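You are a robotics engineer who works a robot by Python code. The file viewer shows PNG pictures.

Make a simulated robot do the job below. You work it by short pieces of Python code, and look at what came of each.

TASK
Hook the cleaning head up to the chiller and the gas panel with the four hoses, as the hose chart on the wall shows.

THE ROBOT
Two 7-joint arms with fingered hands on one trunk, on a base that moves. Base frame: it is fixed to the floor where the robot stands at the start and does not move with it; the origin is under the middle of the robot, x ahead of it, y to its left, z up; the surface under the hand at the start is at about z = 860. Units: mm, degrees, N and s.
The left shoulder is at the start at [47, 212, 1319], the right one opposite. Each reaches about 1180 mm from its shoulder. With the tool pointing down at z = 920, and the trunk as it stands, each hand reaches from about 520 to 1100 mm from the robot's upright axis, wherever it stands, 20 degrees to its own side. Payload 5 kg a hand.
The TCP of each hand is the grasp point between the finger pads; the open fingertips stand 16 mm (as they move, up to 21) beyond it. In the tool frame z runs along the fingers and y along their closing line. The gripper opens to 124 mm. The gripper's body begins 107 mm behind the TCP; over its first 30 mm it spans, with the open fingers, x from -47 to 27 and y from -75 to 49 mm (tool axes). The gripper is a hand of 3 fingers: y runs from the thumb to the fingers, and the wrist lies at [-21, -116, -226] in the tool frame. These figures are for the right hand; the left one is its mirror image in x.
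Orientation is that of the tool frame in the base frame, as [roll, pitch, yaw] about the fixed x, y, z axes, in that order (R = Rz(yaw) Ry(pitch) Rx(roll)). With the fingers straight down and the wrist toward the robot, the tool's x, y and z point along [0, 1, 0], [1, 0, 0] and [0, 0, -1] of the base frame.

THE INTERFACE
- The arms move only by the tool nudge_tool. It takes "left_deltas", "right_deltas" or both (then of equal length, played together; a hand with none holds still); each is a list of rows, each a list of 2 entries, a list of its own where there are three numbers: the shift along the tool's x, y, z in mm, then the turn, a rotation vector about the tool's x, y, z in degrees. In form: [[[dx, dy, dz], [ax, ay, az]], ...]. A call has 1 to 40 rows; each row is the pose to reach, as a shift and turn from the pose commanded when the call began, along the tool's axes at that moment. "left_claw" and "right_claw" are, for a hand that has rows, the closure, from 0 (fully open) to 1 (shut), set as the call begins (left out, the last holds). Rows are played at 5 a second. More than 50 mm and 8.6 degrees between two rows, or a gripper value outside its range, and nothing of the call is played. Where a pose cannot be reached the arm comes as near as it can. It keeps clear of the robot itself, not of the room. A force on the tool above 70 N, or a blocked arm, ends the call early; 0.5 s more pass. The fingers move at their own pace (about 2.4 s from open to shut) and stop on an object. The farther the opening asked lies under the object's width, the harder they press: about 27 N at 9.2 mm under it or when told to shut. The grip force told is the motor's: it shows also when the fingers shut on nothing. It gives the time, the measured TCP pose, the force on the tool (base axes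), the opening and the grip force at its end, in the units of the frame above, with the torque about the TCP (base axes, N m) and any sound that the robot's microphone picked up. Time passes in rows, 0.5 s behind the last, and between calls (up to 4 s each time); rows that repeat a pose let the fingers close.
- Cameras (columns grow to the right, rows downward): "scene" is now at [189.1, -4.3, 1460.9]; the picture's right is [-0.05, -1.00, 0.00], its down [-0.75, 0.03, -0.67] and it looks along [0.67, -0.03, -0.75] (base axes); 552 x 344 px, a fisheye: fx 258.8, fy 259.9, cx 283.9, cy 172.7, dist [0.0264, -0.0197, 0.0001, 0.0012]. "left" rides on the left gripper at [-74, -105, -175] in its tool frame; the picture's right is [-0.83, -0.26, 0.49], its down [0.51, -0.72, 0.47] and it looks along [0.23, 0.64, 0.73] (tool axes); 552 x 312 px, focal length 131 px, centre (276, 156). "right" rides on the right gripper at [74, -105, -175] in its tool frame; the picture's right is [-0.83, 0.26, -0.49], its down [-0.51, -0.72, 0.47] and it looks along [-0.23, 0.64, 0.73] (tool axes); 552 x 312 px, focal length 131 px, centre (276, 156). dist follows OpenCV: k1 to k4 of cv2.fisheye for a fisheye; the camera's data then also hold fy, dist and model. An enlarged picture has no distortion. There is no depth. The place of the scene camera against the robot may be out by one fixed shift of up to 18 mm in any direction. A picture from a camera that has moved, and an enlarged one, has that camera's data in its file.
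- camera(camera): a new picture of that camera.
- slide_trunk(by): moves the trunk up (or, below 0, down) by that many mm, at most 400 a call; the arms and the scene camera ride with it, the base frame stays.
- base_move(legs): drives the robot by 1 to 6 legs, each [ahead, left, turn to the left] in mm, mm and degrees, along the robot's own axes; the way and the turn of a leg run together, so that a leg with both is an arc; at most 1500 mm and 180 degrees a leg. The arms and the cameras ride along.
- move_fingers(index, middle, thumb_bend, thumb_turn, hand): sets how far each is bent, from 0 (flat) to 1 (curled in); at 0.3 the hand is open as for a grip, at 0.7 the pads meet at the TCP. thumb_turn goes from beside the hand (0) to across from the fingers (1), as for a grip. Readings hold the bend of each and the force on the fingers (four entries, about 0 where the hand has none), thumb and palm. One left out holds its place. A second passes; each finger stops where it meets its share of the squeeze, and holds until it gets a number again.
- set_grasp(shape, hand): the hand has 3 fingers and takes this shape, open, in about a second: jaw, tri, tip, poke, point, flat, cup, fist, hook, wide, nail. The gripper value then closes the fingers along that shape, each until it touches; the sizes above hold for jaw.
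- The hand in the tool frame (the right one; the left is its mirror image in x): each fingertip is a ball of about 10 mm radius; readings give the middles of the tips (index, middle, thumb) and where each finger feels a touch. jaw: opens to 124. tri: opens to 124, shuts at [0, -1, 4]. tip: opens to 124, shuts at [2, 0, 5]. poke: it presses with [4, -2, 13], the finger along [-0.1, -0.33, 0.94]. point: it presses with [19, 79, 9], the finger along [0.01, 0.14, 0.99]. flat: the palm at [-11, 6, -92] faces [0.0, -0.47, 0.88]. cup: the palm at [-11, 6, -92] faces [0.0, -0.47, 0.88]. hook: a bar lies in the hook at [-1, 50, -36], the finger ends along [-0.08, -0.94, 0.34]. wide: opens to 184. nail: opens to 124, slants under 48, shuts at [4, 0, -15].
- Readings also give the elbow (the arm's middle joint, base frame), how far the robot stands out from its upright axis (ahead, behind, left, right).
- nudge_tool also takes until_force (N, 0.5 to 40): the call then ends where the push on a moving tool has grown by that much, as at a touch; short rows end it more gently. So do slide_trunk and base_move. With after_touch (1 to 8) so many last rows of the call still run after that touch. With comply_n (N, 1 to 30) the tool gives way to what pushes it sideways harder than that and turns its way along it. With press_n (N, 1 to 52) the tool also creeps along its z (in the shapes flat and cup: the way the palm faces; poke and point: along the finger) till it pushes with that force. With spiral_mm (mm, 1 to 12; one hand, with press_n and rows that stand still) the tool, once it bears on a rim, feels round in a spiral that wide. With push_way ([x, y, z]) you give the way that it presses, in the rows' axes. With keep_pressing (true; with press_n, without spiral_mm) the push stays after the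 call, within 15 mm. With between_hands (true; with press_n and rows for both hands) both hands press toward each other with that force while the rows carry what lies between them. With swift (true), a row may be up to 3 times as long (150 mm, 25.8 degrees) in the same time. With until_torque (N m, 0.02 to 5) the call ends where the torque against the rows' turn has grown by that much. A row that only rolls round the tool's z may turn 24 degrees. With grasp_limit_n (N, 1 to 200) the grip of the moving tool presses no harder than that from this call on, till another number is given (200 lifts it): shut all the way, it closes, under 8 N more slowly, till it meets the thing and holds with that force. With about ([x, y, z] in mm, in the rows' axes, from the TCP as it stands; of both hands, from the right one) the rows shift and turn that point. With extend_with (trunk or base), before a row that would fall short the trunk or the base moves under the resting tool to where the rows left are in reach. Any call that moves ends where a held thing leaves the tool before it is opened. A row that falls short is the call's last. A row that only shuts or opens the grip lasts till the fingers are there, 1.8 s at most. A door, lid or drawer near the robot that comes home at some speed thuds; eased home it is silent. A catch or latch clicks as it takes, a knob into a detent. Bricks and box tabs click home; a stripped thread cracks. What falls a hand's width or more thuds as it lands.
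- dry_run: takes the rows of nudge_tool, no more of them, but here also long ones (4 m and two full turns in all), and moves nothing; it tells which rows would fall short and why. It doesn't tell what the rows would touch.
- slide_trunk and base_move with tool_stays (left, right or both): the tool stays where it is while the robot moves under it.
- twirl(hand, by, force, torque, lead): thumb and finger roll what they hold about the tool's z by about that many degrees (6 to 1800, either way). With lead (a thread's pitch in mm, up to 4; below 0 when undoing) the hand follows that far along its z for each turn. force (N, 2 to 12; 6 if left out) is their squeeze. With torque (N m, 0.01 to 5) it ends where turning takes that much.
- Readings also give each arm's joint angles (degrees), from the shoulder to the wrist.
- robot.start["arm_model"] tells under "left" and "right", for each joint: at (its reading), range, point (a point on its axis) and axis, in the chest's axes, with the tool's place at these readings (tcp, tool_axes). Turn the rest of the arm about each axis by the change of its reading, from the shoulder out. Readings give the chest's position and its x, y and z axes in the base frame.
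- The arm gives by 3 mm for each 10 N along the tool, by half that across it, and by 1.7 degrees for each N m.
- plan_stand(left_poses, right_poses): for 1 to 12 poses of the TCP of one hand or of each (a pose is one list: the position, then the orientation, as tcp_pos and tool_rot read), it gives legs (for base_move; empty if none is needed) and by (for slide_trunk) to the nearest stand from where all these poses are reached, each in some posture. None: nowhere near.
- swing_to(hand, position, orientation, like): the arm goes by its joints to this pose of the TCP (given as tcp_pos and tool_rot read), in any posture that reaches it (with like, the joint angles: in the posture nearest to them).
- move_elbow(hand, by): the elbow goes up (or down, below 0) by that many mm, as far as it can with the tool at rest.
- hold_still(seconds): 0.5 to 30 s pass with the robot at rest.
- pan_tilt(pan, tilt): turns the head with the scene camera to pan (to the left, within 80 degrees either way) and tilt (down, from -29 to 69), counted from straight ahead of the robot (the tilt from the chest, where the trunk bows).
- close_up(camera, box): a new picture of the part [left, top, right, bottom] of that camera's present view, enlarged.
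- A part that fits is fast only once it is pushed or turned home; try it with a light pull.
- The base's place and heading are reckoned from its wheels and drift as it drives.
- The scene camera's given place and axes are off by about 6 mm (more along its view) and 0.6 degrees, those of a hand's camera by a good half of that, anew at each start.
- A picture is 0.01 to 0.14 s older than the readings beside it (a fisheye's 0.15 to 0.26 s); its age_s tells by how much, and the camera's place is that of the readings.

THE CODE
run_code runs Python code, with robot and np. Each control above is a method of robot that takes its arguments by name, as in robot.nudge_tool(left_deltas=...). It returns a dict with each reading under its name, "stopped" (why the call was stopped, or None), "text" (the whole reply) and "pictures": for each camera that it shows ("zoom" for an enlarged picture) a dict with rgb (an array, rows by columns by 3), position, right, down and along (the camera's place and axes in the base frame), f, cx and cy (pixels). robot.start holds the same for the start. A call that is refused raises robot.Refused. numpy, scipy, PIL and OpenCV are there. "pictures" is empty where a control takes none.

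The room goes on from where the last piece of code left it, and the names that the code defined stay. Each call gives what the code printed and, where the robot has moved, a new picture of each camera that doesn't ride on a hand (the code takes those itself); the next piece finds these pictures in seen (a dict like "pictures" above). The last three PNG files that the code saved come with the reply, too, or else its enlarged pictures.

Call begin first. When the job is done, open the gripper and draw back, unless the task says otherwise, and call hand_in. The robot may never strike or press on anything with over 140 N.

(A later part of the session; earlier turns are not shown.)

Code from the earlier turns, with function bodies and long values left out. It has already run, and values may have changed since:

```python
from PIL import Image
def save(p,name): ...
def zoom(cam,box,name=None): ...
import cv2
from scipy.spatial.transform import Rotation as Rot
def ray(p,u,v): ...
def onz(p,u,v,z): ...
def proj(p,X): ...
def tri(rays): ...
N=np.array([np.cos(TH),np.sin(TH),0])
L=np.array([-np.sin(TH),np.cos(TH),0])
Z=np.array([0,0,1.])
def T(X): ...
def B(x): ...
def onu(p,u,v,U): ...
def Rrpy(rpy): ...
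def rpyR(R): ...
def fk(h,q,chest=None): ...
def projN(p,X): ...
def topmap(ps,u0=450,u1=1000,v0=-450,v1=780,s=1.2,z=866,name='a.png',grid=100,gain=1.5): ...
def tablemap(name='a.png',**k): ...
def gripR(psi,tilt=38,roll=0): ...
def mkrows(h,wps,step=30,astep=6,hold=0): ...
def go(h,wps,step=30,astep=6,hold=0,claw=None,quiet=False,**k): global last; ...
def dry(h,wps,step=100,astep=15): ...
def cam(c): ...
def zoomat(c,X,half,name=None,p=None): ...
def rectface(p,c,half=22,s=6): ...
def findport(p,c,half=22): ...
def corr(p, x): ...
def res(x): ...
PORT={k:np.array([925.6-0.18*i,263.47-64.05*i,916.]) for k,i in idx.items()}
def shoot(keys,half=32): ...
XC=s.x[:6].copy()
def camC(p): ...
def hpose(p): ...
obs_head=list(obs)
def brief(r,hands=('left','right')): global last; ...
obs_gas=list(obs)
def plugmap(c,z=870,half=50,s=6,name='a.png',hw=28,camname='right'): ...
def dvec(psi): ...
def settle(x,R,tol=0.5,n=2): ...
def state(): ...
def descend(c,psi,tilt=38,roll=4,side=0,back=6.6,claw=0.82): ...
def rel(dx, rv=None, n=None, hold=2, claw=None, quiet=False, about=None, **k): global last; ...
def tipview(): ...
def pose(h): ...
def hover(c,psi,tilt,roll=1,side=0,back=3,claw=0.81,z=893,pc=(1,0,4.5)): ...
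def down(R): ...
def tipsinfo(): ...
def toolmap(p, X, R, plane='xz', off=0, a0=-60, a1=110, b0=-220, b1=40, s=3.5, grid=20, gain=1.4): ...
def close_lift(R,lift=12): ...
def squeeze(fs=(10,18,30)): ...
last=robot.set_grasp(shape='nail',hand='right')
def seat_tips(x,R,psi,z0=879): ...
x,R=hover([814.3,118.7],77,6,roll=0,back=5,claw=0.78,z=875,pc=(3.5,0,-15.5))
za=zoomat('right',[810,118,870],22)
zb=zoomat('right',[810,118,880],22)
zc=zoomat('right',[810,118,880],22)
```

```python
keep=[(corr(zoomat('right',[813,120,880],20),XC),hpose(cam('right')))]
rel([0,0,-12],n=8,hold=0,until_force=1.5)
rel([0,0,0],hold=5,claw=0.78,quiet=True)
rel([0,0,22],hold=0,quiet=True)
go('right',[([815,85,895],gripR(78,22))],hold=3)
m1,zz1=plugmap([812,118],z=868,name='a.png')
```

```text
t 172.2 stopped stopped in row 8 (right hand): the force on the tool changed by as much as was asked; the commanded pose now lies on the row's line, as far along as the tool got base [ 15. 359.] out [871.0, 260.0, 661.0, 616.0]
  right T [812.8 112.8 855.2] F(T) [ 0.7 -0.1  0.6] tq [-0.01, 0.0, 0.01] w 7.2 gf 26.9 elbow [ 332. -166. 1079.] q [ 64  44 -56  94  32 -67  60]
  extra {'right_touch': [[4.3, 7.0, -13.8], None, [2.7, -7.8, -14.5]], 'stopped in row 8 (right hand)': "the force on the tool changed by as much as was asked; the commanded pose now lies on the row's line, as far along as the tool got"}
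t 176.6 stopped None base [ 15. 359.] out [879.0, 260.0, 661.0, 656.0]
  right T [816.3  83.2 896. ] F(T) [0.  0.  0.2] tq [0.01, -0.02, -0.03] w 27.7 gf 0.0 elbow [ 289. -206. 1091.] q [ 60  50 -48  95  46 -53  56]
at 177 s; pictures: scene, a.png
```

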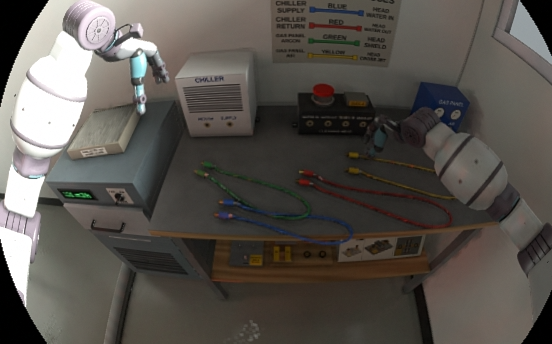

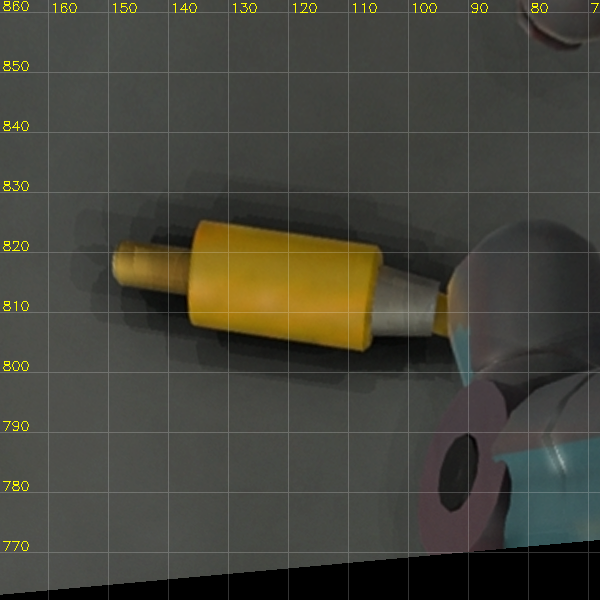

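```python
x,R=hover([814.4,120.8],77,22,roll=0,back=4,claw=0.78,z=875,pc=(4,0,-15.5))
seat_tips(x,R,77,862)
za=zoomat('right',[812,122,870],20); keep.append((corr(za,XC),hpose(cam('right'))))
rel([0,0,0],hold=8,claw=1.0,grasp_limit_n=5,press_n=3,push_way=down(R),quiet=True); tipsinfo()
ok=squeeze()
zb=zoomat('right',[812,122,870],20); keep.append((corr(zb,XC),hpose(cam('right'))))
r=rel([0,0,14],n=2,hold=5,quiet=True); tipsinfo()
zc=zoomat('right',[812,122,882],20); keep.append((corr(zc,XC),hpose(cam('right'))))
Image.fromarray(np.vstack([za['rgb'],zb['rgb'],zc['rgb']])).save('a.png'); state()
```

```text
at [813.2 120.4 874.2] err [-0.7  1.4 -0.8]
  seat [815.4 118.9 857. ] [0.0, 0.0, 0.0, 0.1, 4.1, 0.1] [None, None, [-4.5, -24.8, -6.7]]
  seat [815.6 118.6 857.2] [0.6, 0.0, 0.1, 0.1, 3.7, 0.1] [[-1.5, 17.2, -6.5], None, [-1.9, -16.3, -5.4]]
   tips [  6.3  12.8 -15.5] [  2.8 -18.1 -18. ] dist 31.2 w 10.3 ff [4.4, 0.0, 0.0, 0.1, 8.0, 0.0] touch [[3.8, 6.1, -13.5], None, [0.7, -10.8, -10.6]]
10 10.0   tips [  5.5  12.7 -14.7] [  2.8 -18.1 -18. ] dist 31.1 w 9.4 ff [8.2, 0.0, 0.0, 0.0, 12.2, 0.0] touch [[4.8, 4.6, -14.4], None, [1.2, -10.6, -12.0]]
18 17.7   tips [  6.1  10.2 -15.1] [  2.8 -18.1 -18. ] dist 28.6 w 8.7 ff [15.0, 0.0, 0.0, 0.0, 18.2, 0.0] touch [[4.8, 4.9, -14.0], None, [1.9, -9.5, -13.5]]
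30 26.9   tips [  6.1  10.2 -15.1] [  2.8 -18.1 -18. ] dist 28.6 w 8.0 ff [23.4, 0.0, 0.0, 0.0, 28.2, 0.1] touch [[5.1, 5.2, -14.3], None, [2.5, -10.5, -14.2]]
   tips [  6.3  11.8 -14.5] [  2.7 -18.5 -16.1] dist 30.6 w 6.6 ff [11.4, 0.0, 0.0, 0.1, 11.7, 0.1] touch [[4.7, 4.5, -12.9], None, [3.2, -10.5, -13.6]]
TCP [814.6 119.2 866.9] tips [array([826.5, 116.9, 882.4]), array([805.5,  81.3, 929.4]), array([796.1, 120. , 883.2])] ff [11.4, 0.0, 0.0, 0.1, 11.7, 0.1] touch [[4.7, 4.5, -12.9], None, [3.2, -10.5, -13.6]]
at 190 s; pictures: scene, a.png
```

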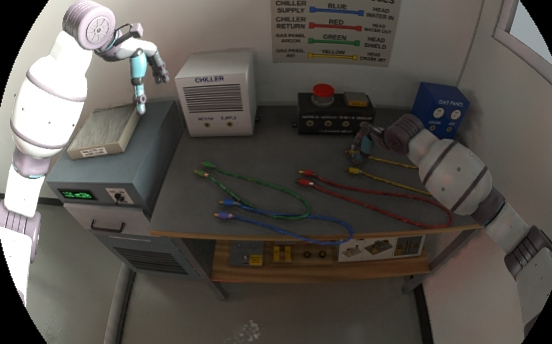

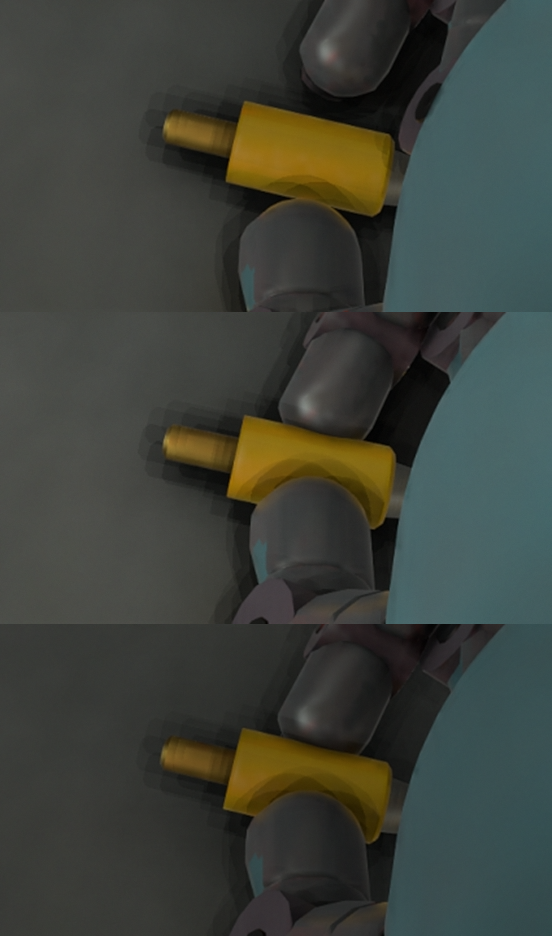

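```python
last=robot.hold_still(seconds=6); print(last['right_gripper_force']); tipsinfo()
zd=zoomat('right',[812,122,882],20); keep.append((corr(zd,XC),hpose(cam('right'))))
from scipy.optimize import minimize
from scipy.ndimage import map_coordinates, gaussian_filter
def plug_edges(c,a,o,rn=3.6,ln=13.5,rb=8.0,lb=30,full=False):
    # returns list of (point, tangent) in 3D for the visible outline; c = centre of the barrel's front, a = axis
    w=o-c; w=w-a*(w@a); dist=np.linalg.norm(w); w/=dist; s=np.cross(a,w)
    P=[];Tn=[];W=[]
    def line(r,t0,t1,n,wt):
        k=r/dist
        for sg in(1,-1):
            for t in np.linspace(t0,t1,n):
                P.append(c+a*t+r*(sg*s*np.sqrt(1-k*k)+w*k));Tn.append(a);W.append(wt)
    def arc(t,r,a0,a1,n,wt):
        for th in np.radians(np.linspace(a0,a1,n)):
            P.append(c+a*t+r*(np.cos(th)*w+np.sin(th)*s));Tn.append(-np.sin(th)*w+np.cos(th)*s);W.append(wt)
    line(rb,-1.5,-(lb-2) if full else -8,14 if full else 8,1); line(rb,-(lb-5),-(lb-2),4,0.7)
    line(rn,2.5,ln-2,10,1)
    front=(o-c)@a>0
    arc(0,rb,-80,80,15,0.7 if front else 1)
    if front: arc(0,rb,100,140,5,1);arc(0,rb,-100,-140,5,1)
    tf=(o-c-a*ln)@a>0
    arc(ln-0.3,rn-0.6,*( (120,240) if tf else (-60,60)),7,1)
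    rear=(o-c+a*lb)@a<0
    if rear: arc(-lb+0.2,rb-0.2,100,140,4,0.7);arc(-lb+0.2,rb-0.2,-100,-140,4,0.7)
    else: arc(-lb+0.2,rb-0.2,-60,60,8,0.5)
    return np.array(P),np.array(Tn),np.array(W)
def axis_from(R,yaw,pitch):
    return R@np.array([np.cos(np.radians(yaw))*np.cos(np.radians(pitch)),np.sin(np.radians(yaw))*np.cos(np.radians(pitch)),np.sin(np.radians(pitch))])
def edge_score(p,G,c,a,**k):
    P,Tn,W=plug_edges(c,a,p['position'],**k)
    u,v=projN(p,P);u2,v2=projN(p,P+Tn*0.1); tx,ty=u2-u,v2-v; nn=np.hypot(tx,ty)+1e-9; nx,ny=-ty/nn,tx/nn
    g=np.stack([map_coordinates(G[0][i],[v,u],order=1)*nx+map_coordinates(G[1][i],[v,u],order=1)*ny for i in range(3)])
    m=np.linalg.norm(g,axis=0)
    return (W*np.sqrt(m+0.5)).sum()/W.sum()
def grads(p,sg):
    f=p['rgb'].astype(float)
    return ([gaussian_filter(f[...,i],sg,order=(0,1))*sg for i in range(3)],[gaussian_filter(f[...,i],sg,order=(1,0))*sg for i in range(3)])
def draw_plug(p,c,a,up=2,**k):
    im=cv2.resize(np.clip(p['rgb']*1.5,0,255).astype(np.uint8),None,fx=up,fy=up,interpolation=cv2.INTER_CUBIC)
    P,_,_=plug_edges(c,a,p['position'],**k); u,v=projN(p,P)
    for x,y in zip(u,v): cv2.circle(im,(int((x+.5)*up),int((y+.5)*up)),1,(0,255,255),-1)
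    return im
def fit_inhand(p,XR,x0,pc=None,**k):
    # x = [cx,cy,cz,yaw,pitch] in the tool frame; pitch>0: nose toward +z (= hand tilt)
    X,R=XR; x=np.array(x0,float)
    for sg in (5,2.5,1.3):
        G=grads(p,sg)
        def f(x):
            a=axis_from(np.eye(3),x[3],x[4]); pen=0
            if pc is not None:
                e=np.array(pc)-x[:3]; e-=a*(e@a); pen=0.004*(e@e)
            return -edge_score(p,G,X+R@x[:3],R@a,**k)+pen
        sim=np.vstack([x]+[x+np.eye(5)[i]*[1.5,1.5,1.5,4,5][i]*sg/4 for i in range(5)])
        o=minimize(f,x,method='Nelder-Mead',options=dict(initial_simplex=sim,xatol=0.02,fatol=1e-4,maxfev=1200)); x=o.x
    return x,-o.fun,draw_plug(p,X+R@x[:3],axis_from(R,x[3],x[4]),**k)
ims=[]
for i,(p,XR) in enumerate(keep):
    x0=[24,-3,-12,-5,3] if i==0 else [18,-4,-7,-4,22]
    xx,sc,im=fit_inhand(p,XR,x0,pc=[3.5,-1.5,-12.5]); print(i,xx,round(sc,2)); ims.append(im[60:520,200:900])
Image.fromarray(np.vstack([np.hstack([ims[0],ims[1]]),np.hstack([ims[3],ims[4]])])).save('a.png')
```

```text
11.6
   tips [  6.3  11.8 -14.5] [  2.7 -18.5 -16.1] dist 30.6 w 6.6 ff [11.5, 0.0, 0.0, 0.1, 11.6, 0.0] touch [[4.9, 5.5, -12.6], None, [3.1, -10.4, -13.8]]
0 [23.33 -1.86 -9.63 -5.83  5.53] 4.34
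1 [19.51 -2.84 -5.29 -5.25 21.71] 4.94
2 [19.31 -3.62 -5.79 -6.21 22.27] 4.85
3 [19.56 -3.5  -5.02 -5.12 21.58] 4.15
4 [19.59 -3.53 -5.09 -5.11 21.57] 4.26
at 196 s; pictures: scene, a.png
```

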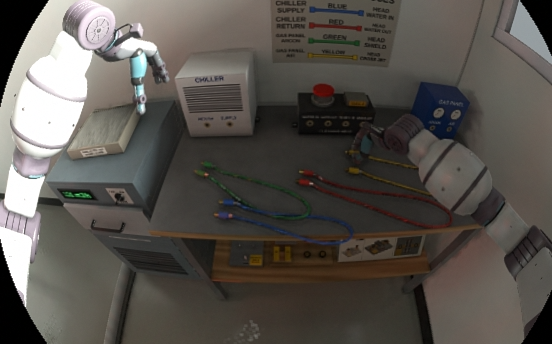

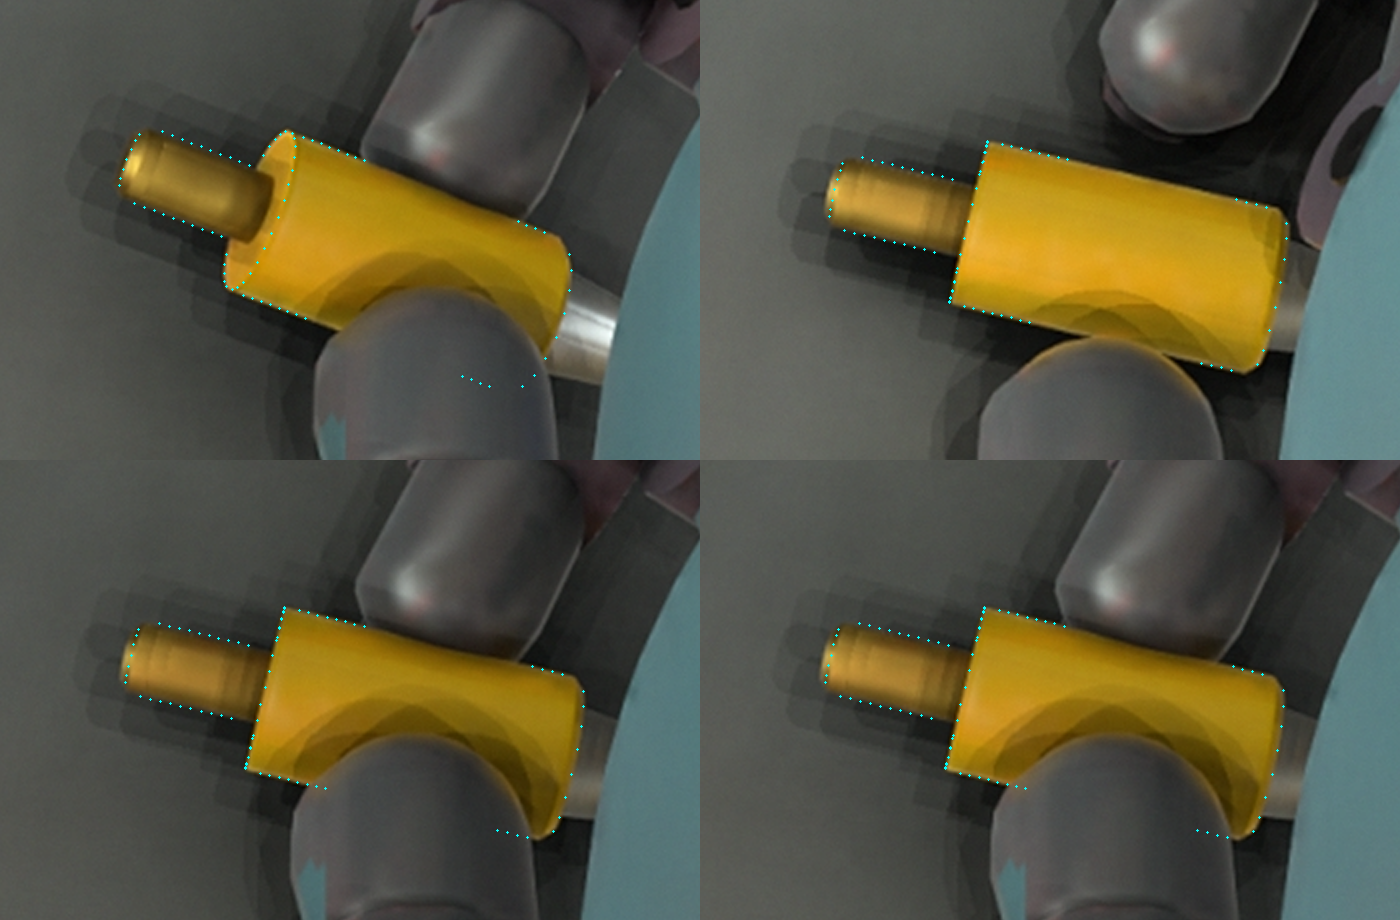

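```python
PX=xx.copy()
def plugpose(px,tip,psi=0,pitch=0,roll=0,ln=14):
    # hand pose (table coords, R) that puts the nipple's tip at `tip` with the plug along psi/pitch
    a=axis_from(np.eye(3),px[3],px[4]); yv=np.array([0,1.,0]); yv-=a*(a@yv); yv/=np.linalg.norm(yv)
    F=np.stack([a,yv,np.cross(a,yv)],1)
    d=B(dvec(psi)*np.cos(np.radians(pitch))+np.array([0,0,np.sin(np.radians(pitch))])); rt=np.cross(d,Z); rt/=np.linalg.norm(rt)
    W=Rot.from_rotvec(d*np.radians(roll)).as_matrix()@np.stack([d,rt,np.cross(d,rt)],1)
    R=W@F.T
    return np.array(tip,float)-T(R@(px[:3]+a*ln)),R
def refit(px,name='b.png',**k):
    p=cam('right'); XR=hpose(p)
    zz=corr(zoomat('right',T(XR[0]+XR[1]@np.array([13,-2,-8])),20,None,p),XC)
    t=last.get('right_touch')
    a=axis_from(np.eye(3),px[3],px[4]); pc=px[:3]-a*16
    x,sc,im=fit_inhand(zz,XR,px,pc=pc,**k); print('in hand',x.round(1),round(sc,2))
    if name: Image.fromarray(im).save(name)
    return x
r=go('right',[plugpose(PX,[835,130,935],75),plugpose(PX,[865,0,945],45),plugpose(PX,[870,-100,945],25)],step=18,astep=4,hold=2)
tipsinfo(); PX=refit(PX,ln=14,rn=3.5)
```

```text
t 200.4 stopped None base [ 15. 359.] out [863.0, 260.0, 661.0, 648.0]
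  right T [ 846.2 -115.4  933.3] F(T) [ 0.4 -0.7 -0.5] tq [0.0, -0.01, 0.02] w 6.8 gf 12.0 elbow [ 295. -199. 1086.] q [ 60  48 -40  90  20 -82 101]
  extra {'right_touch': [[4.8, 5.1, -13.5], None, [4.6, -10.6, -14.0]]}
   tips [  6.3  11.8 -14.5] [  3.5 -17.8 -15.8] dist 29.8 w 6.8 ff [11.5, 0.1, 0.1, 0.1, 11.9, 0.0] touch [[4.8, 5.1, -13.5], None, [4.6, -10.6, -14.0]]
in hand [18.8 -2.2 -3.2 -2.6 24. ] 4.02
at 200 s; pictures: scene, b.png
```

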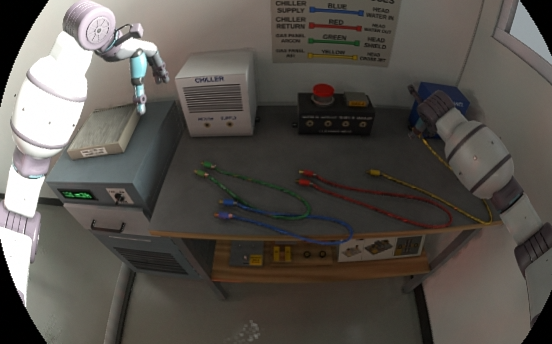

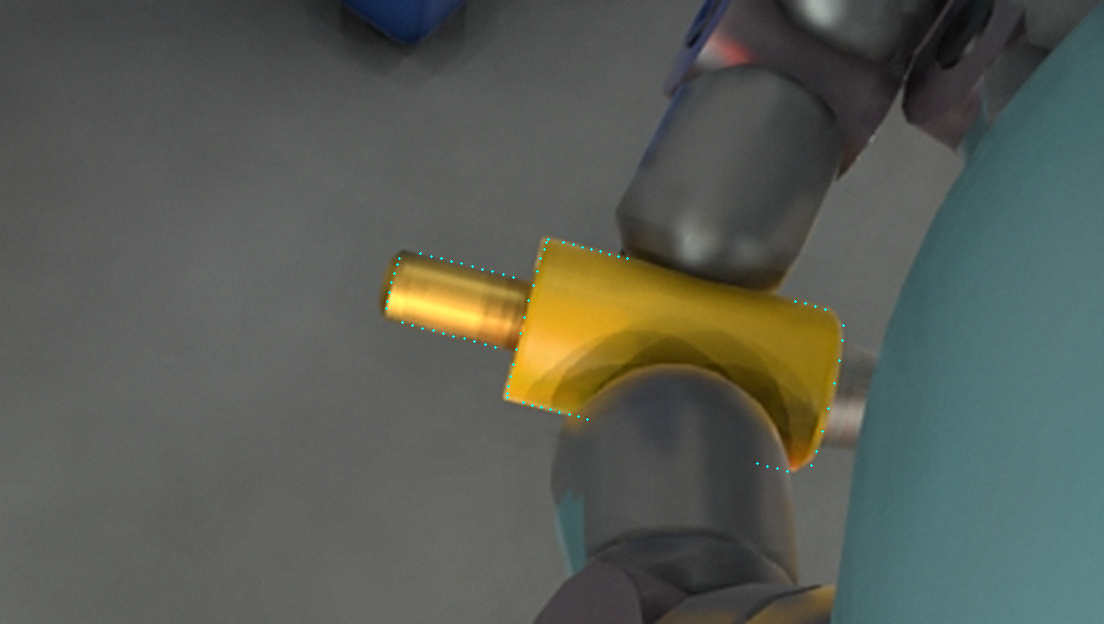

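```python
r=go('right',[plugpose(PX,[890,-200,935],8),plugpose(PX,[895,-304,925],0)],step=15,astep=3,hold=2)
tipsinfo(); PX=refit(PX,ln=14,rn=3.5)
ps=tablemap(); save(cam('right'),'c.png')
```

```text
t 203.8 stopped None base [ 15. 359.] out [873.0, 260.0, 661.0, 723.0]
  right T [ 865.4 -305.5  912.8] F(T) [-0.1 -0.9 -0.2] tq [-0.01, 0.02, 0.01] w 6.5 gf 12.4 elbow [ 317. -196. 1101.] q [ 64  47 -37  67  17 -79 108]
  extra {'right_touch': [[4.3, 4.9, -13.1], None, [3.8, -10.1, -14.4]]}
   tips [  6.3  11.8 -14.5] [  3.5 -17.8 -15.8] dist 29.8 w 6.5 ff [11.4, 0.0, 0.0, 0.0, 11.7, 0.1] touch [[4.3, 4.9, -13.1], None, [3.8, -10.1, -14.4]]
in hand [18.9 -2.2 -3.4 -2.4 24.7] 4.25
at 204 s; pictures: scene, b.png, a.png, c.png
```

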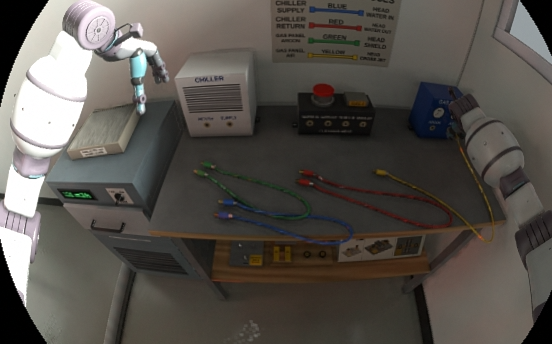

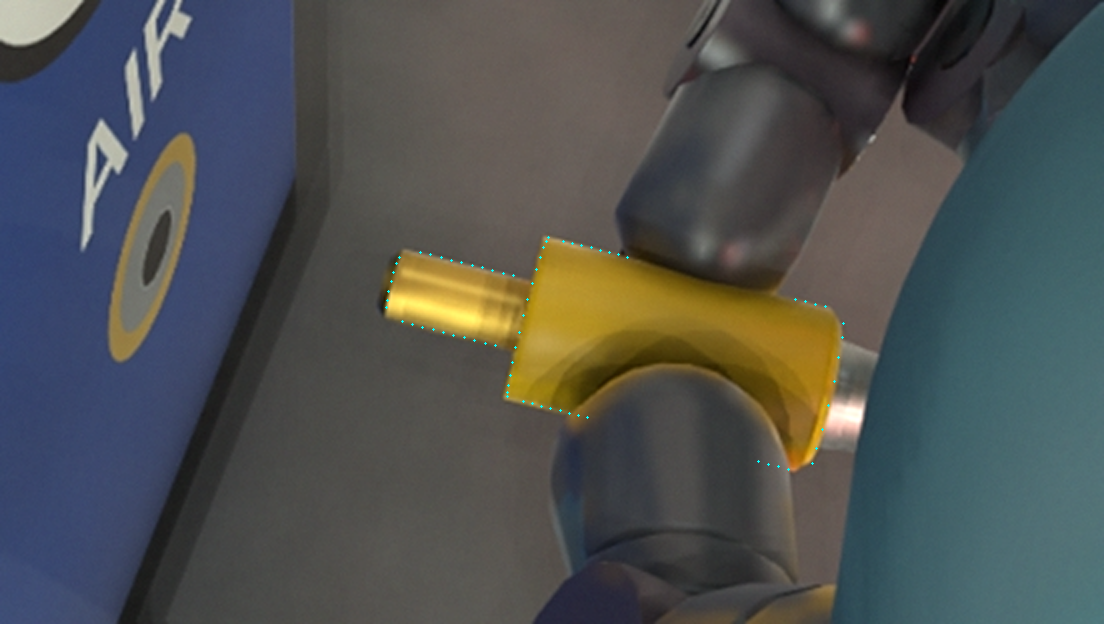

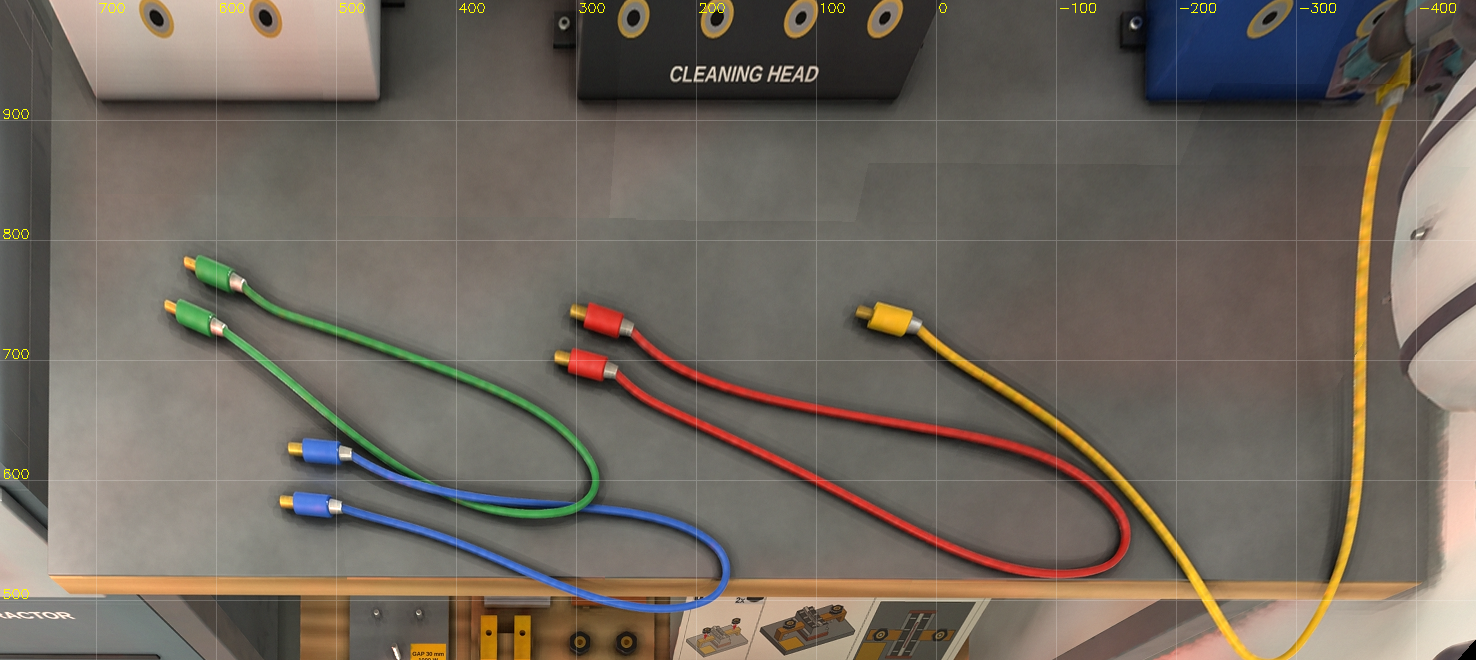

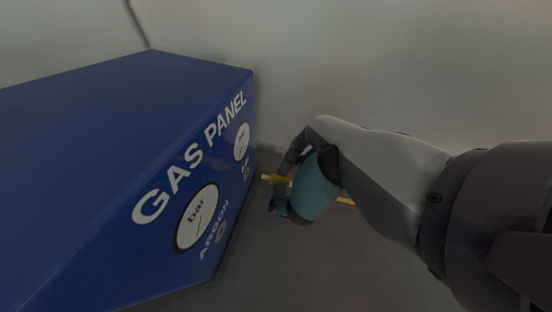

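```python
def ring_score(p,G,c,radii,n=48):
    th=np.linspace(0,2*np.pi,n,endpoint=False); tot=0
    for r,w in radii:
        P=B(c)+r*(np.cos(th)[:,None]*L+np.sin(th)[:,None]*Z); Tn=-np.sin(th)[:,None]*L+np.cos(th)[:,None]*Z
        u,v=projN(p,P);u2,v2=projN(p,P+0.1*Tn); tx,ty=u2-u,v2-v; nn=np.hypot(tx,ty); nx,ny=-ty/nn,tx/nn
        g=np.stack([map_coordinates(G[0][i],[v,u],order=1)*nx+map_coordinates(G[1][i],[v,u],order=1)*ny for i in range(3)])
        tot+=w*np.sqrt(np.linalg.norm(g,axis=0)+0.5).mean()
    return tot
def nm(f,x,st):
    x=np.array(x,float); sim=np.vstack([x]+[x+np.eye(len(x))[i]*st[i] for i in range(len(x))])
    return minimize(f,x,method='Nelder-Mead',options=dict(initial_simplex=sim,xatol=0.01,fatol=1e-4,maxfev=1500)).x
for p,k,px,_ in obs_head[18:]:
    pc=corr(p,XC); G=grads(pc,1.2); c=T(onu(pc,*px,PORT[k][0]))
    x=nm(lambda x:-ring_score(pc,G,[c[0],x[0],x[1]],[(x[2],1),(x[3],1),(x[4],1)]),[c[1],c[2],12,9.3,5 if k[0]=='W' else 4],[.3]*5); print(k,x)
```

```text
WO [197.49 915.14  12.03   9.02   4.87]
SH [133.65 915.1   12.04   9.04   3.85]
CJ [ 69.66 915.06  12.08   9.08   3.83]
WI [261.98 915.32  12.     8.98   4.75]
WO [198.11 915.51  12.     8.96   4.78]
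SH [134.32 915.68  12.03   8.97   3.77]
CJ [ 70.48 915.86  12.05   9.03   3.8 ]
WI [262.65 914.33  11.92   9.03   4.9 ]
WO [198.93 914.5   11.98   8.98   4.9 ]
SH [135.26 914.58  12.01   9.01   3.89]
CJ [ 71.45 914.67  12.03   9.07   3.87]
WO [197.94 914.75  11.97   8.97   4.9 ]
SH [134.3  914.81  12.02   8.99   3.88]
CJ [ 70.53 914.83  12.04   9.05   3.87]
at 204 s; pictures: none, as the robot has not moved
```

```python
def fit_ring(pc,c0,rh=3.87,free=True,search=True):
    c=np.array(c0,float)
    if search:
        cc,px,rad,rms,im=findport(pc,c,20); c=cc
    o=T(pc['position']); d=(c-o)/np.linalg.norm(c-o); e1=np.cross(d,[1,0,0]);e1/=np.linalg.norm(e1); e2=np.cross(d,e1)
    x=np.zeros(3)
    def C(x): return c+x[0]*e1+x[1]*e2+x[2]*d
    for sg in (3,1.3):
        G=grads(pc,sg)
        x=nm(lambda x:-ring_score(pc,G,C(x),[(12,1),(9,.7),(rh,.4)]),x,[.4,.4,3])
    return C(x),d
def look(key,px,name='b.png',rn=3.5,search=True):
    p=cam('right'); XR=hpose(p)
    tip=XR[0]+XR[1]@(px[:3]+14*axis_from(np.eye(3),px[3],px[4]))
    zz=corr(zoomat('right',(T(tip)+PORT[key])/2*0.7+0.3*T(XR[0]+XR[1]@px[:3]),22,None,p),XC)
    a=axis_from(np.eye(3),px[3],px[4])
    x,sc,im=fit_inhand(zz,XR,px,pc=px[:3]-a*16,ln=14,rn=rn)
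    c,d=fit_ring(zz,PORT[key],rn+0.37,search=search)
    for r in(12,9):
        th=np.linspace(0,2*np.pi,30); u,v=projN(zz,B(c)+r*(np.cos(th)[:,None]*L+np.sin(th)[:,None]*Z))
        for a_,b_ in zip(u,v): cv2.circle(im,(int((a_+.5)*2),int((b_+.5)*2)),1,(255,0,255),-1)
    aw=T(axis_from(XR[1],x[3],x[4])); tip=T(XR[0]+XR[1]@x[:3])+14*aw
    print('in hand',x.round(1),round(sc,2),'| port',c.round(1),'tip',tip.round(1),'port-tip',(c-tip).round(1),'psi,pitch',np.degrees([np.arctan2(aw[1],aw[0]),np.arcsin(aw[2])]).round(1),'view',d.round(2))
    if name: Image.fromarray(im).save(name)
    return x,c,tip,aw,d
PX,c,tip,aw,d=look('AIR',PX)
for p,k,px,_ in obs_gas: print(k,fit_ring(corr(p,XC),PORT[k])[0])
```

```text
in hand [18.8 -2.2 -3.4 -2.1 25. ] 4.38 | port [ 922.7 -305.9  914.3] tip [ 897.  -304.2  922.2] port-tip [25.7 -1.7 -8. ] psi,pitch [-0.9 -1.2] view [ 0.23 -0.47 -0.85]
AR [ 920.09 -222.3   917.46]
AIR [ 919.92 -306.13  917.01]
AR [ 921.43 -221.66  916.32]
AIR [ 920.64 -304.72  916.97]
AR [ 920.62 -221.4   917.32]
AIR [ 920.25 -304.87  917.21]
AR [ 921.39 -221.07  915.9 ]
AIR [ 920.94 -304.75  915.83]
at 204 s; pictures: b.png
```

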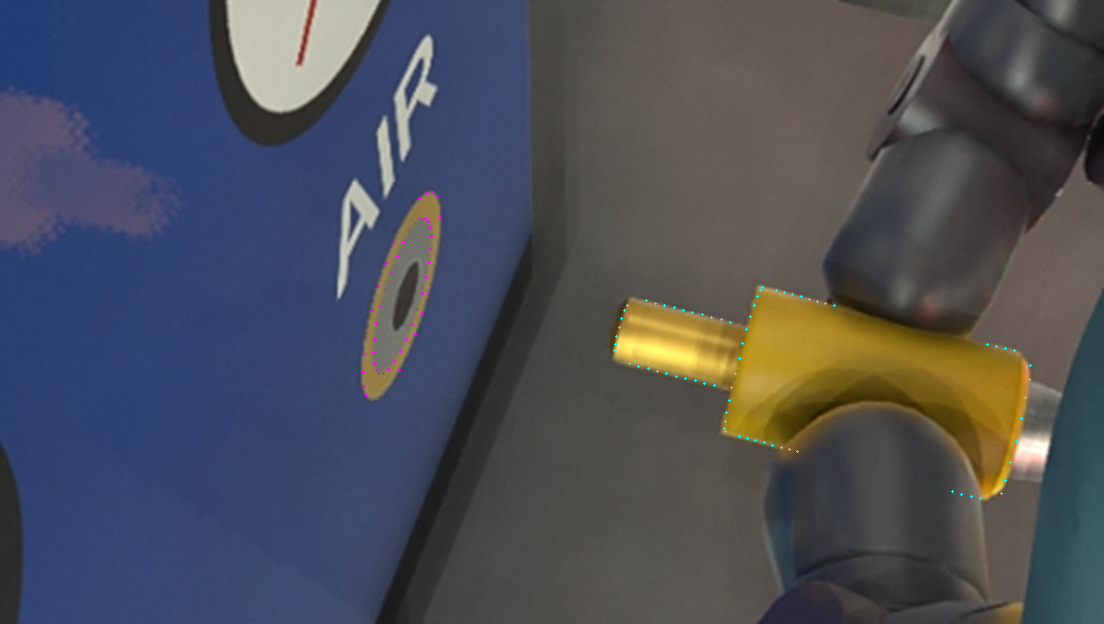

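```python
PORT['AIR']=np.array([921.5,-305.3,915.7])
def align(key,c,tip,aw,d,gap=5,zfix=None,w=0.5,rot=True):
    # blend the depth along the view with the stored height of the port
    cc=c.copy()
    if zfix is not None: cc=c+d*w*(zfix-c[2])/d[2]
    X,R=pose('right')
    rv=np.degrees(np.cross(aw,[1,0,0])) if rot else np.zeros(3)
    dx=cc-tip-[gap,0,0]; print('shift',dx.round(1),'turn',rv.round(1))
    return rel(dx,rv=rv,n=max(1,int(np.linalg.norm(dx)/6)),hold=2,quiet=True,about=R.T@(B(tip)-X))
align('AIR',c,tip,aw,d,5,915.7)
PX,c,tip,aw,d=look('AIR',PX,search=False); brief(last,('right',))
zoomat('scene',PORT['AIR'],18,'a.png');
```

```text
shift [20.5 -1.3 -7.3] turn [ 0.  -1.2  0.9]
in hand [18.8 -2.2 -3.3 -2.2 24.8] 4.51 | port [ 921.9 -306.4  914.6] tip [ 914.6 -305.3  916.9] port-tip [ 7.2 -1.1 -2.3] psi,pitch [0.2 0.2] view [ 0.17 -0.49 -0.86]
t 205.1 stopped None base [ 15. 359.] out [892.0, 260.0, 661.0, 724.0]
  right T [ 885.1 -307.1  905.5] F(T) [ 0.1 -0.6 -0.6] tq [0.02, 0.01, 0.02] w 6.5 gf 12.3 elbow [ 330. -181. 1102.] q [ 66  45 -37  63  16 -75 108]
  extra {'right_touch': [[4.7, 5.7, -12.7], None, [3.9, -10.4, -14.3]]}
at 205 s; pictures: scene, b.png, a.png
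```

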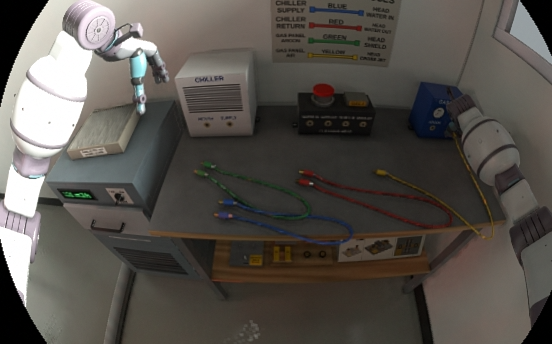

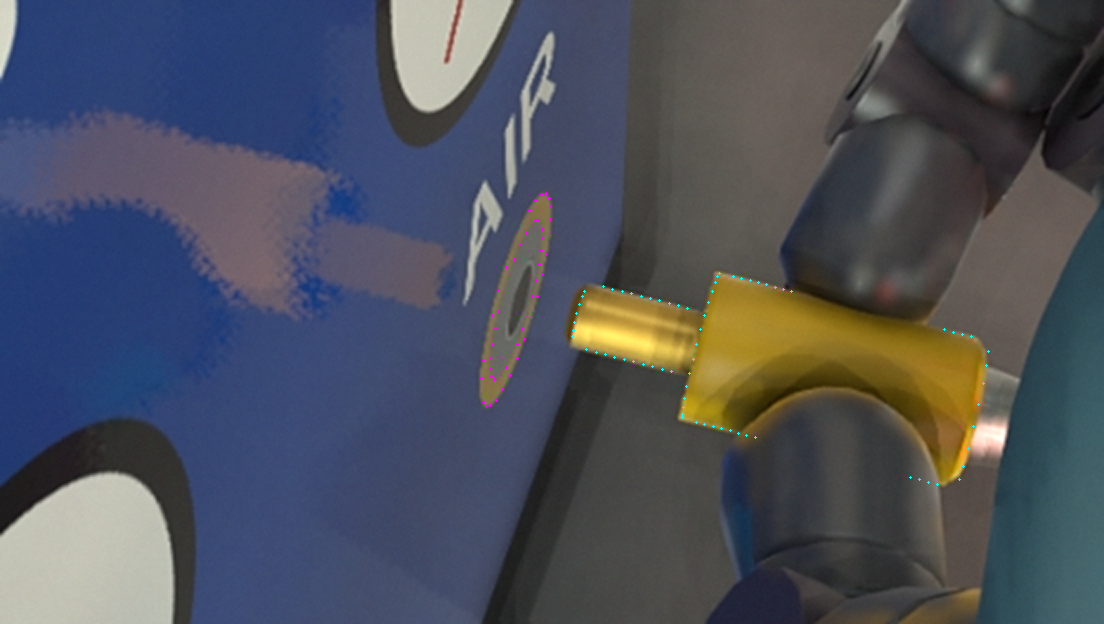

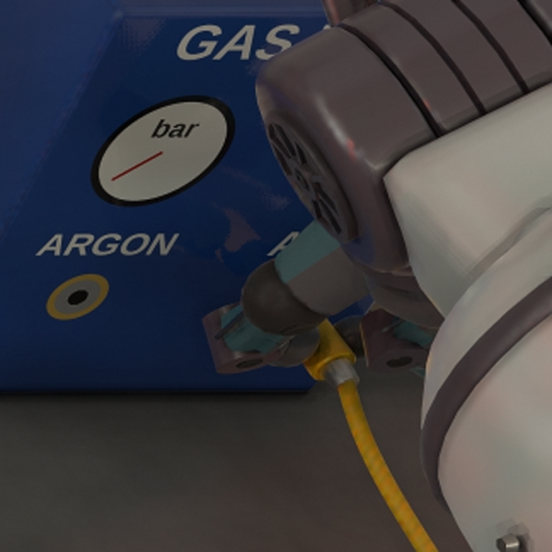

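```python
rel([3,-0.9,-1.8],hold=1,quiet=True)
r=rel([18,0,0],n=18,hold=0,until_force=3)
PX2,c,tip,aw,d=look('AIR',PX,search=False); tipsinfo()
```

```text
t 207.7 stopped stopped in row 7 (right hand): the force on the tool changed by as much as was asked; the commanded pose now lies on the row's line, as far along as the tool got base [ 15. 359.] out [899.0, 260.0, 661.0, 726.0]
  right T [ 892.  -308.2  904.8] F(T) [-0.6 -0.2 -1.1] tq [0.0, 0.03, -0.02] w 7.1 gf 16.3 elbow [ 338. -173. 1100.] q [ 66  44 -37  61  15 -75 107]
  extra {'right_touch': [[5.4, 5.5, -13.0], None, [3.5, -9.8, -14.9]], 'stopped in row 7 (right hand)': "the force on the tool changed by as much as was asked; the commanded pose now lies on the row's line, as far along as the tool got"}
in hand [18.5 -2.1 -3.8 -1.5 25.8] 4.37 | port [ 923.4 -307.3  912.4] tip [ 922.8 -307.1  914.6] port-tip [ 0.6 -0.2 -2.1] psi,pitch [-0.5 -0.7] view [ 0.14 -0.49 -0.86]
   tips [  6.3  11.8 -14.5] [  3.5 -16.9 -15.9] dist 28.9 w 7.1 ff [15.3, 0.1, 0.0, 0.0, 15.1, 0.1] touch [[5.4, 5.5, -13.0], None, [3.5, -9.8, -14.9]]
at 208 s; pictures: scene, b.png
```

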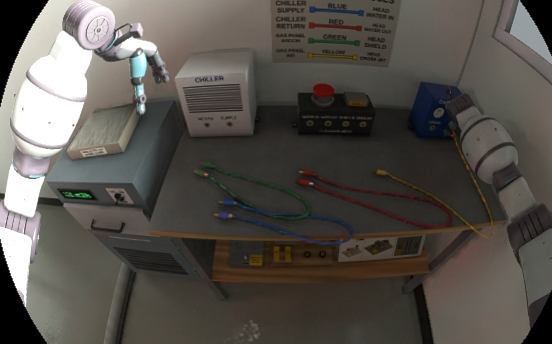

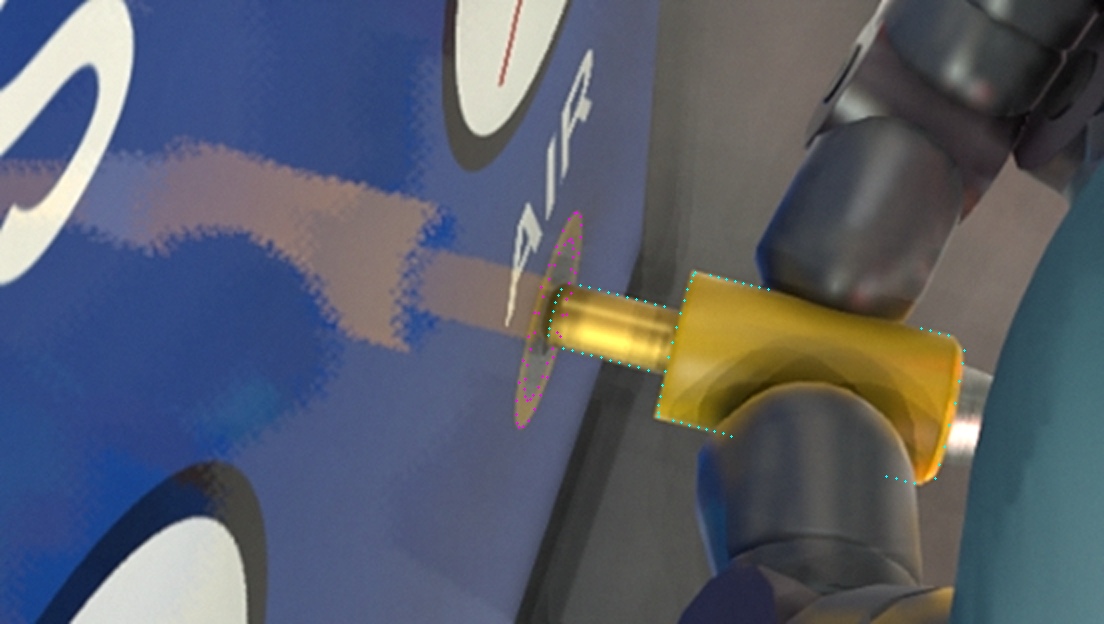

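```python
def fwd(): return [float(v) for v in pose('right')[1].T@N]
def feel(dv,dz,f=2.5,hold=4):
    r=rel([0,dv,dz],n=2,hold=hold,press_n=f,push_way=fwd(),quiet=True)
    X,R=pose('right')
    print('feel',(dv,dz),'TCP',T(X).round(1),'F',T(r.get('right_mean force',r['right_contact_force'])).round(1),'gf',r['right_gripper_force'],{k:v for k,v in r.items() if k not in robot.start and 'force' not in k and 'joints' not in k and 'touch' not in k})
    return T(X)
feel(0.7,-0.8)
PX2,c,tip,aw,d=look('AIR',PX,search=False)
```

```text
feel (0.7, -0.8) TCP [ 891.6 -307.5  903.5] F [-2.4 -0.  -0.4] gf 11.9 {}
in hand [18.4 -1.9 -3.5 -1.3 24.8] 4.19 | port [ 921.3 -305.4  913.7] tip [ 920.8 -305.2  915. ] port-tip [ 0.5 -0.1 -1.3] psi,pitch [-0.6  0.3] view [ 0.15 -0.49 -0.86]
at 210 s; pictures: scene, b.png
```

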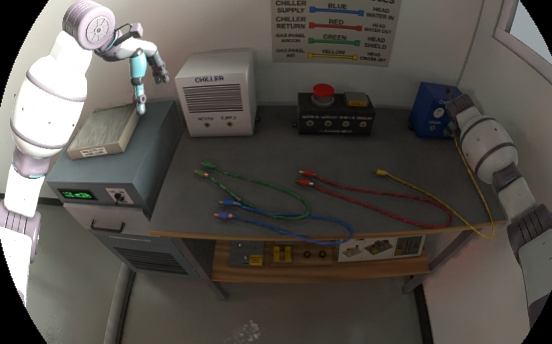

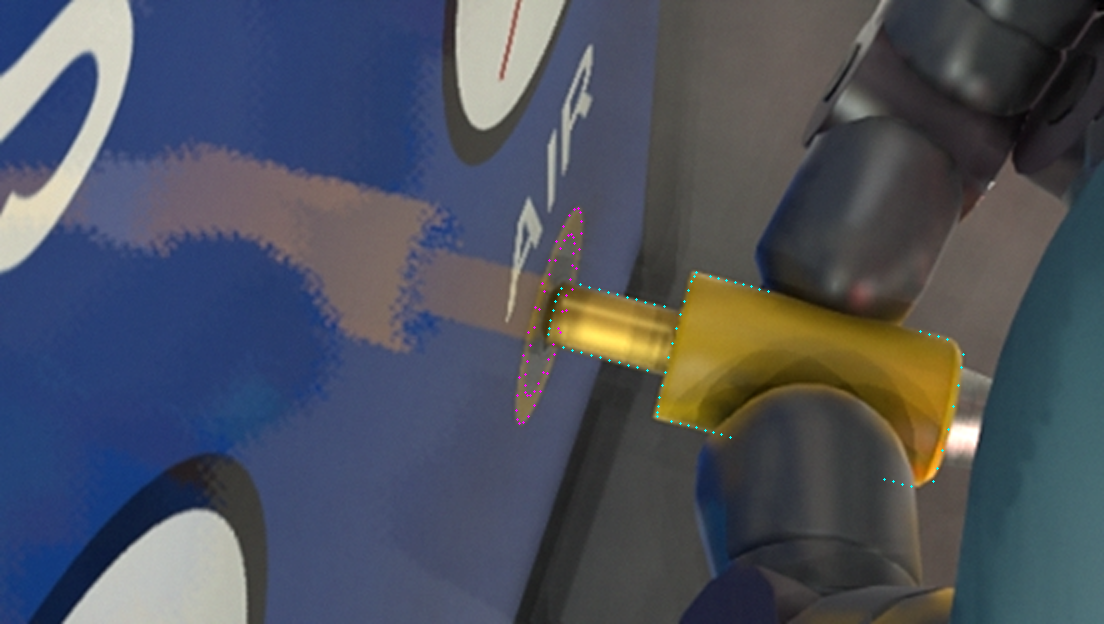

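```python
def qlook(key,rn=3.5):
    global PX2,c,tip,aw,d
    PX2,c,tip,aw,d=look(key,PX,search=False,rn=rn); return c-tip
for st in [(0.1,-1.1),(-0.5,-0.9),(-0.5,-0.9)]:
    feel(*st); e=qlook('AIR')
    if e[0]<-1: break
```

```text
feel (0.1, -1.1) TCP [ 892.5 -308.1  902.1] F [-2.5 -0.  -0.3] gf 27.2 {}
in hand [18.3 -1.8 -4.  -0.8 25.3] 3.97 | port [ 922.1 -307.3  913. ] tip [ 921.5 -307.1  914.1] port-tip [ 0.5 -0.3 -1.2] psi,pitch [-1.1 -0.2] view [ 0.14 -0.49 -0.86]
feel (-0.5, -0.9) TCP [ 892.1 -308.   901.6] F [-2.5 -0.6 -0.6] gf 26.9 {}
in hand [17.9 -1.9 -3.9 -1.8 25.1] 4.32 | port [ 921.8 -306.7  913.2] tip [ 921.4 -306.3  913.3] port-tip [ 0.4 -0.4 -0.1] psi,pitch [-0.3  0.1] view [ 0.14 -0.49 -0.86]
feel (-0.5, -0.9) TCP [ 894.8 -308.8  900.5] F [-0.5 -0.1 -0.1] gf 12.2 {}
in hand [18.5 -2.  -3.8 -1.  23.1] 3.98 | port [ 921.9 -306.7  912.4] tip [ 924.1 -307.   912. ] port-tip [-2.1  0.3  0.3] psi,pitch [-1.  2.] view [ 0.13 -0.5  -0.86]
at 215 s; pictures: scene, b.png
```

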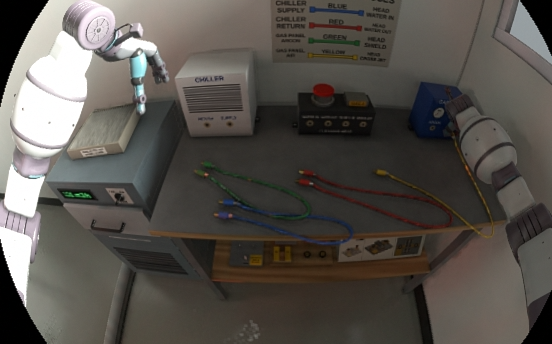

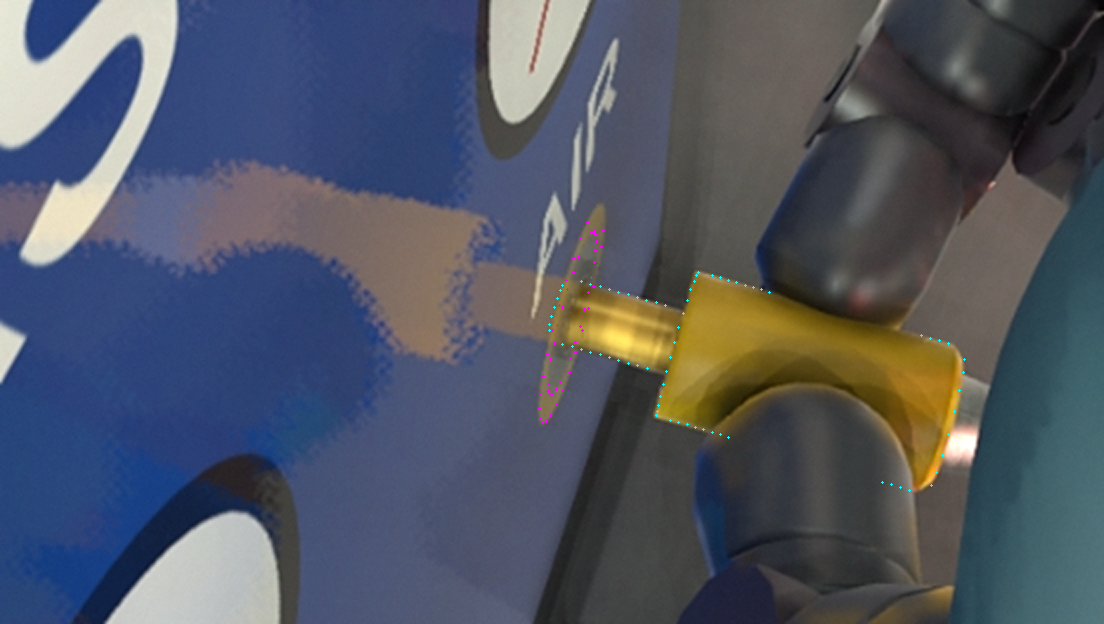

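```python
feel(0,0,4,hold=10); print(last['text'][-300:]); tipsinfo()
zz=zoomat('right',PORT['AIR']-[12,0,0],22); Image.fromarray(cv2.resize(np.clip(zz['rgb']*1.5,0,255).astype(np.uint8),None,fx=2,fy=2)).save('b.png')
```

```text
feel (0, 0) TCP [ 896.3 -309.8  900.6] F [-2.7  0.3 -0.6] gf 26.8 {}
[50.0, -80.0]
trunk travel left (down, up): [-506.0, 58.0]
robot x, y, heading: [136.3, 332.0, -20.3]
stands out: [902.0, 260.0, 661.0, 726.0]
chest position: [158.8, 322.3, 1325.4]
chest axes: [[0.8882, -0.3299, -0.3198], [0.3482, 0.9374, 0.0], [0.2997, -0.1113, 0.9475]]
head pan, tilt: [0.1, 48.1]
   tips [  6.7  10.3 -14.6] [  4.4 -17.1 -15.7] dist 27.5 w 6.3 ff [22.7, 0.0, 0.1, 0.0, 22.9, 0.1] touch [[5.3, 4.3, -12.4], None, [5.2, -10.0, -12.8]]
at 217 s; pictures: scene, b.png
```

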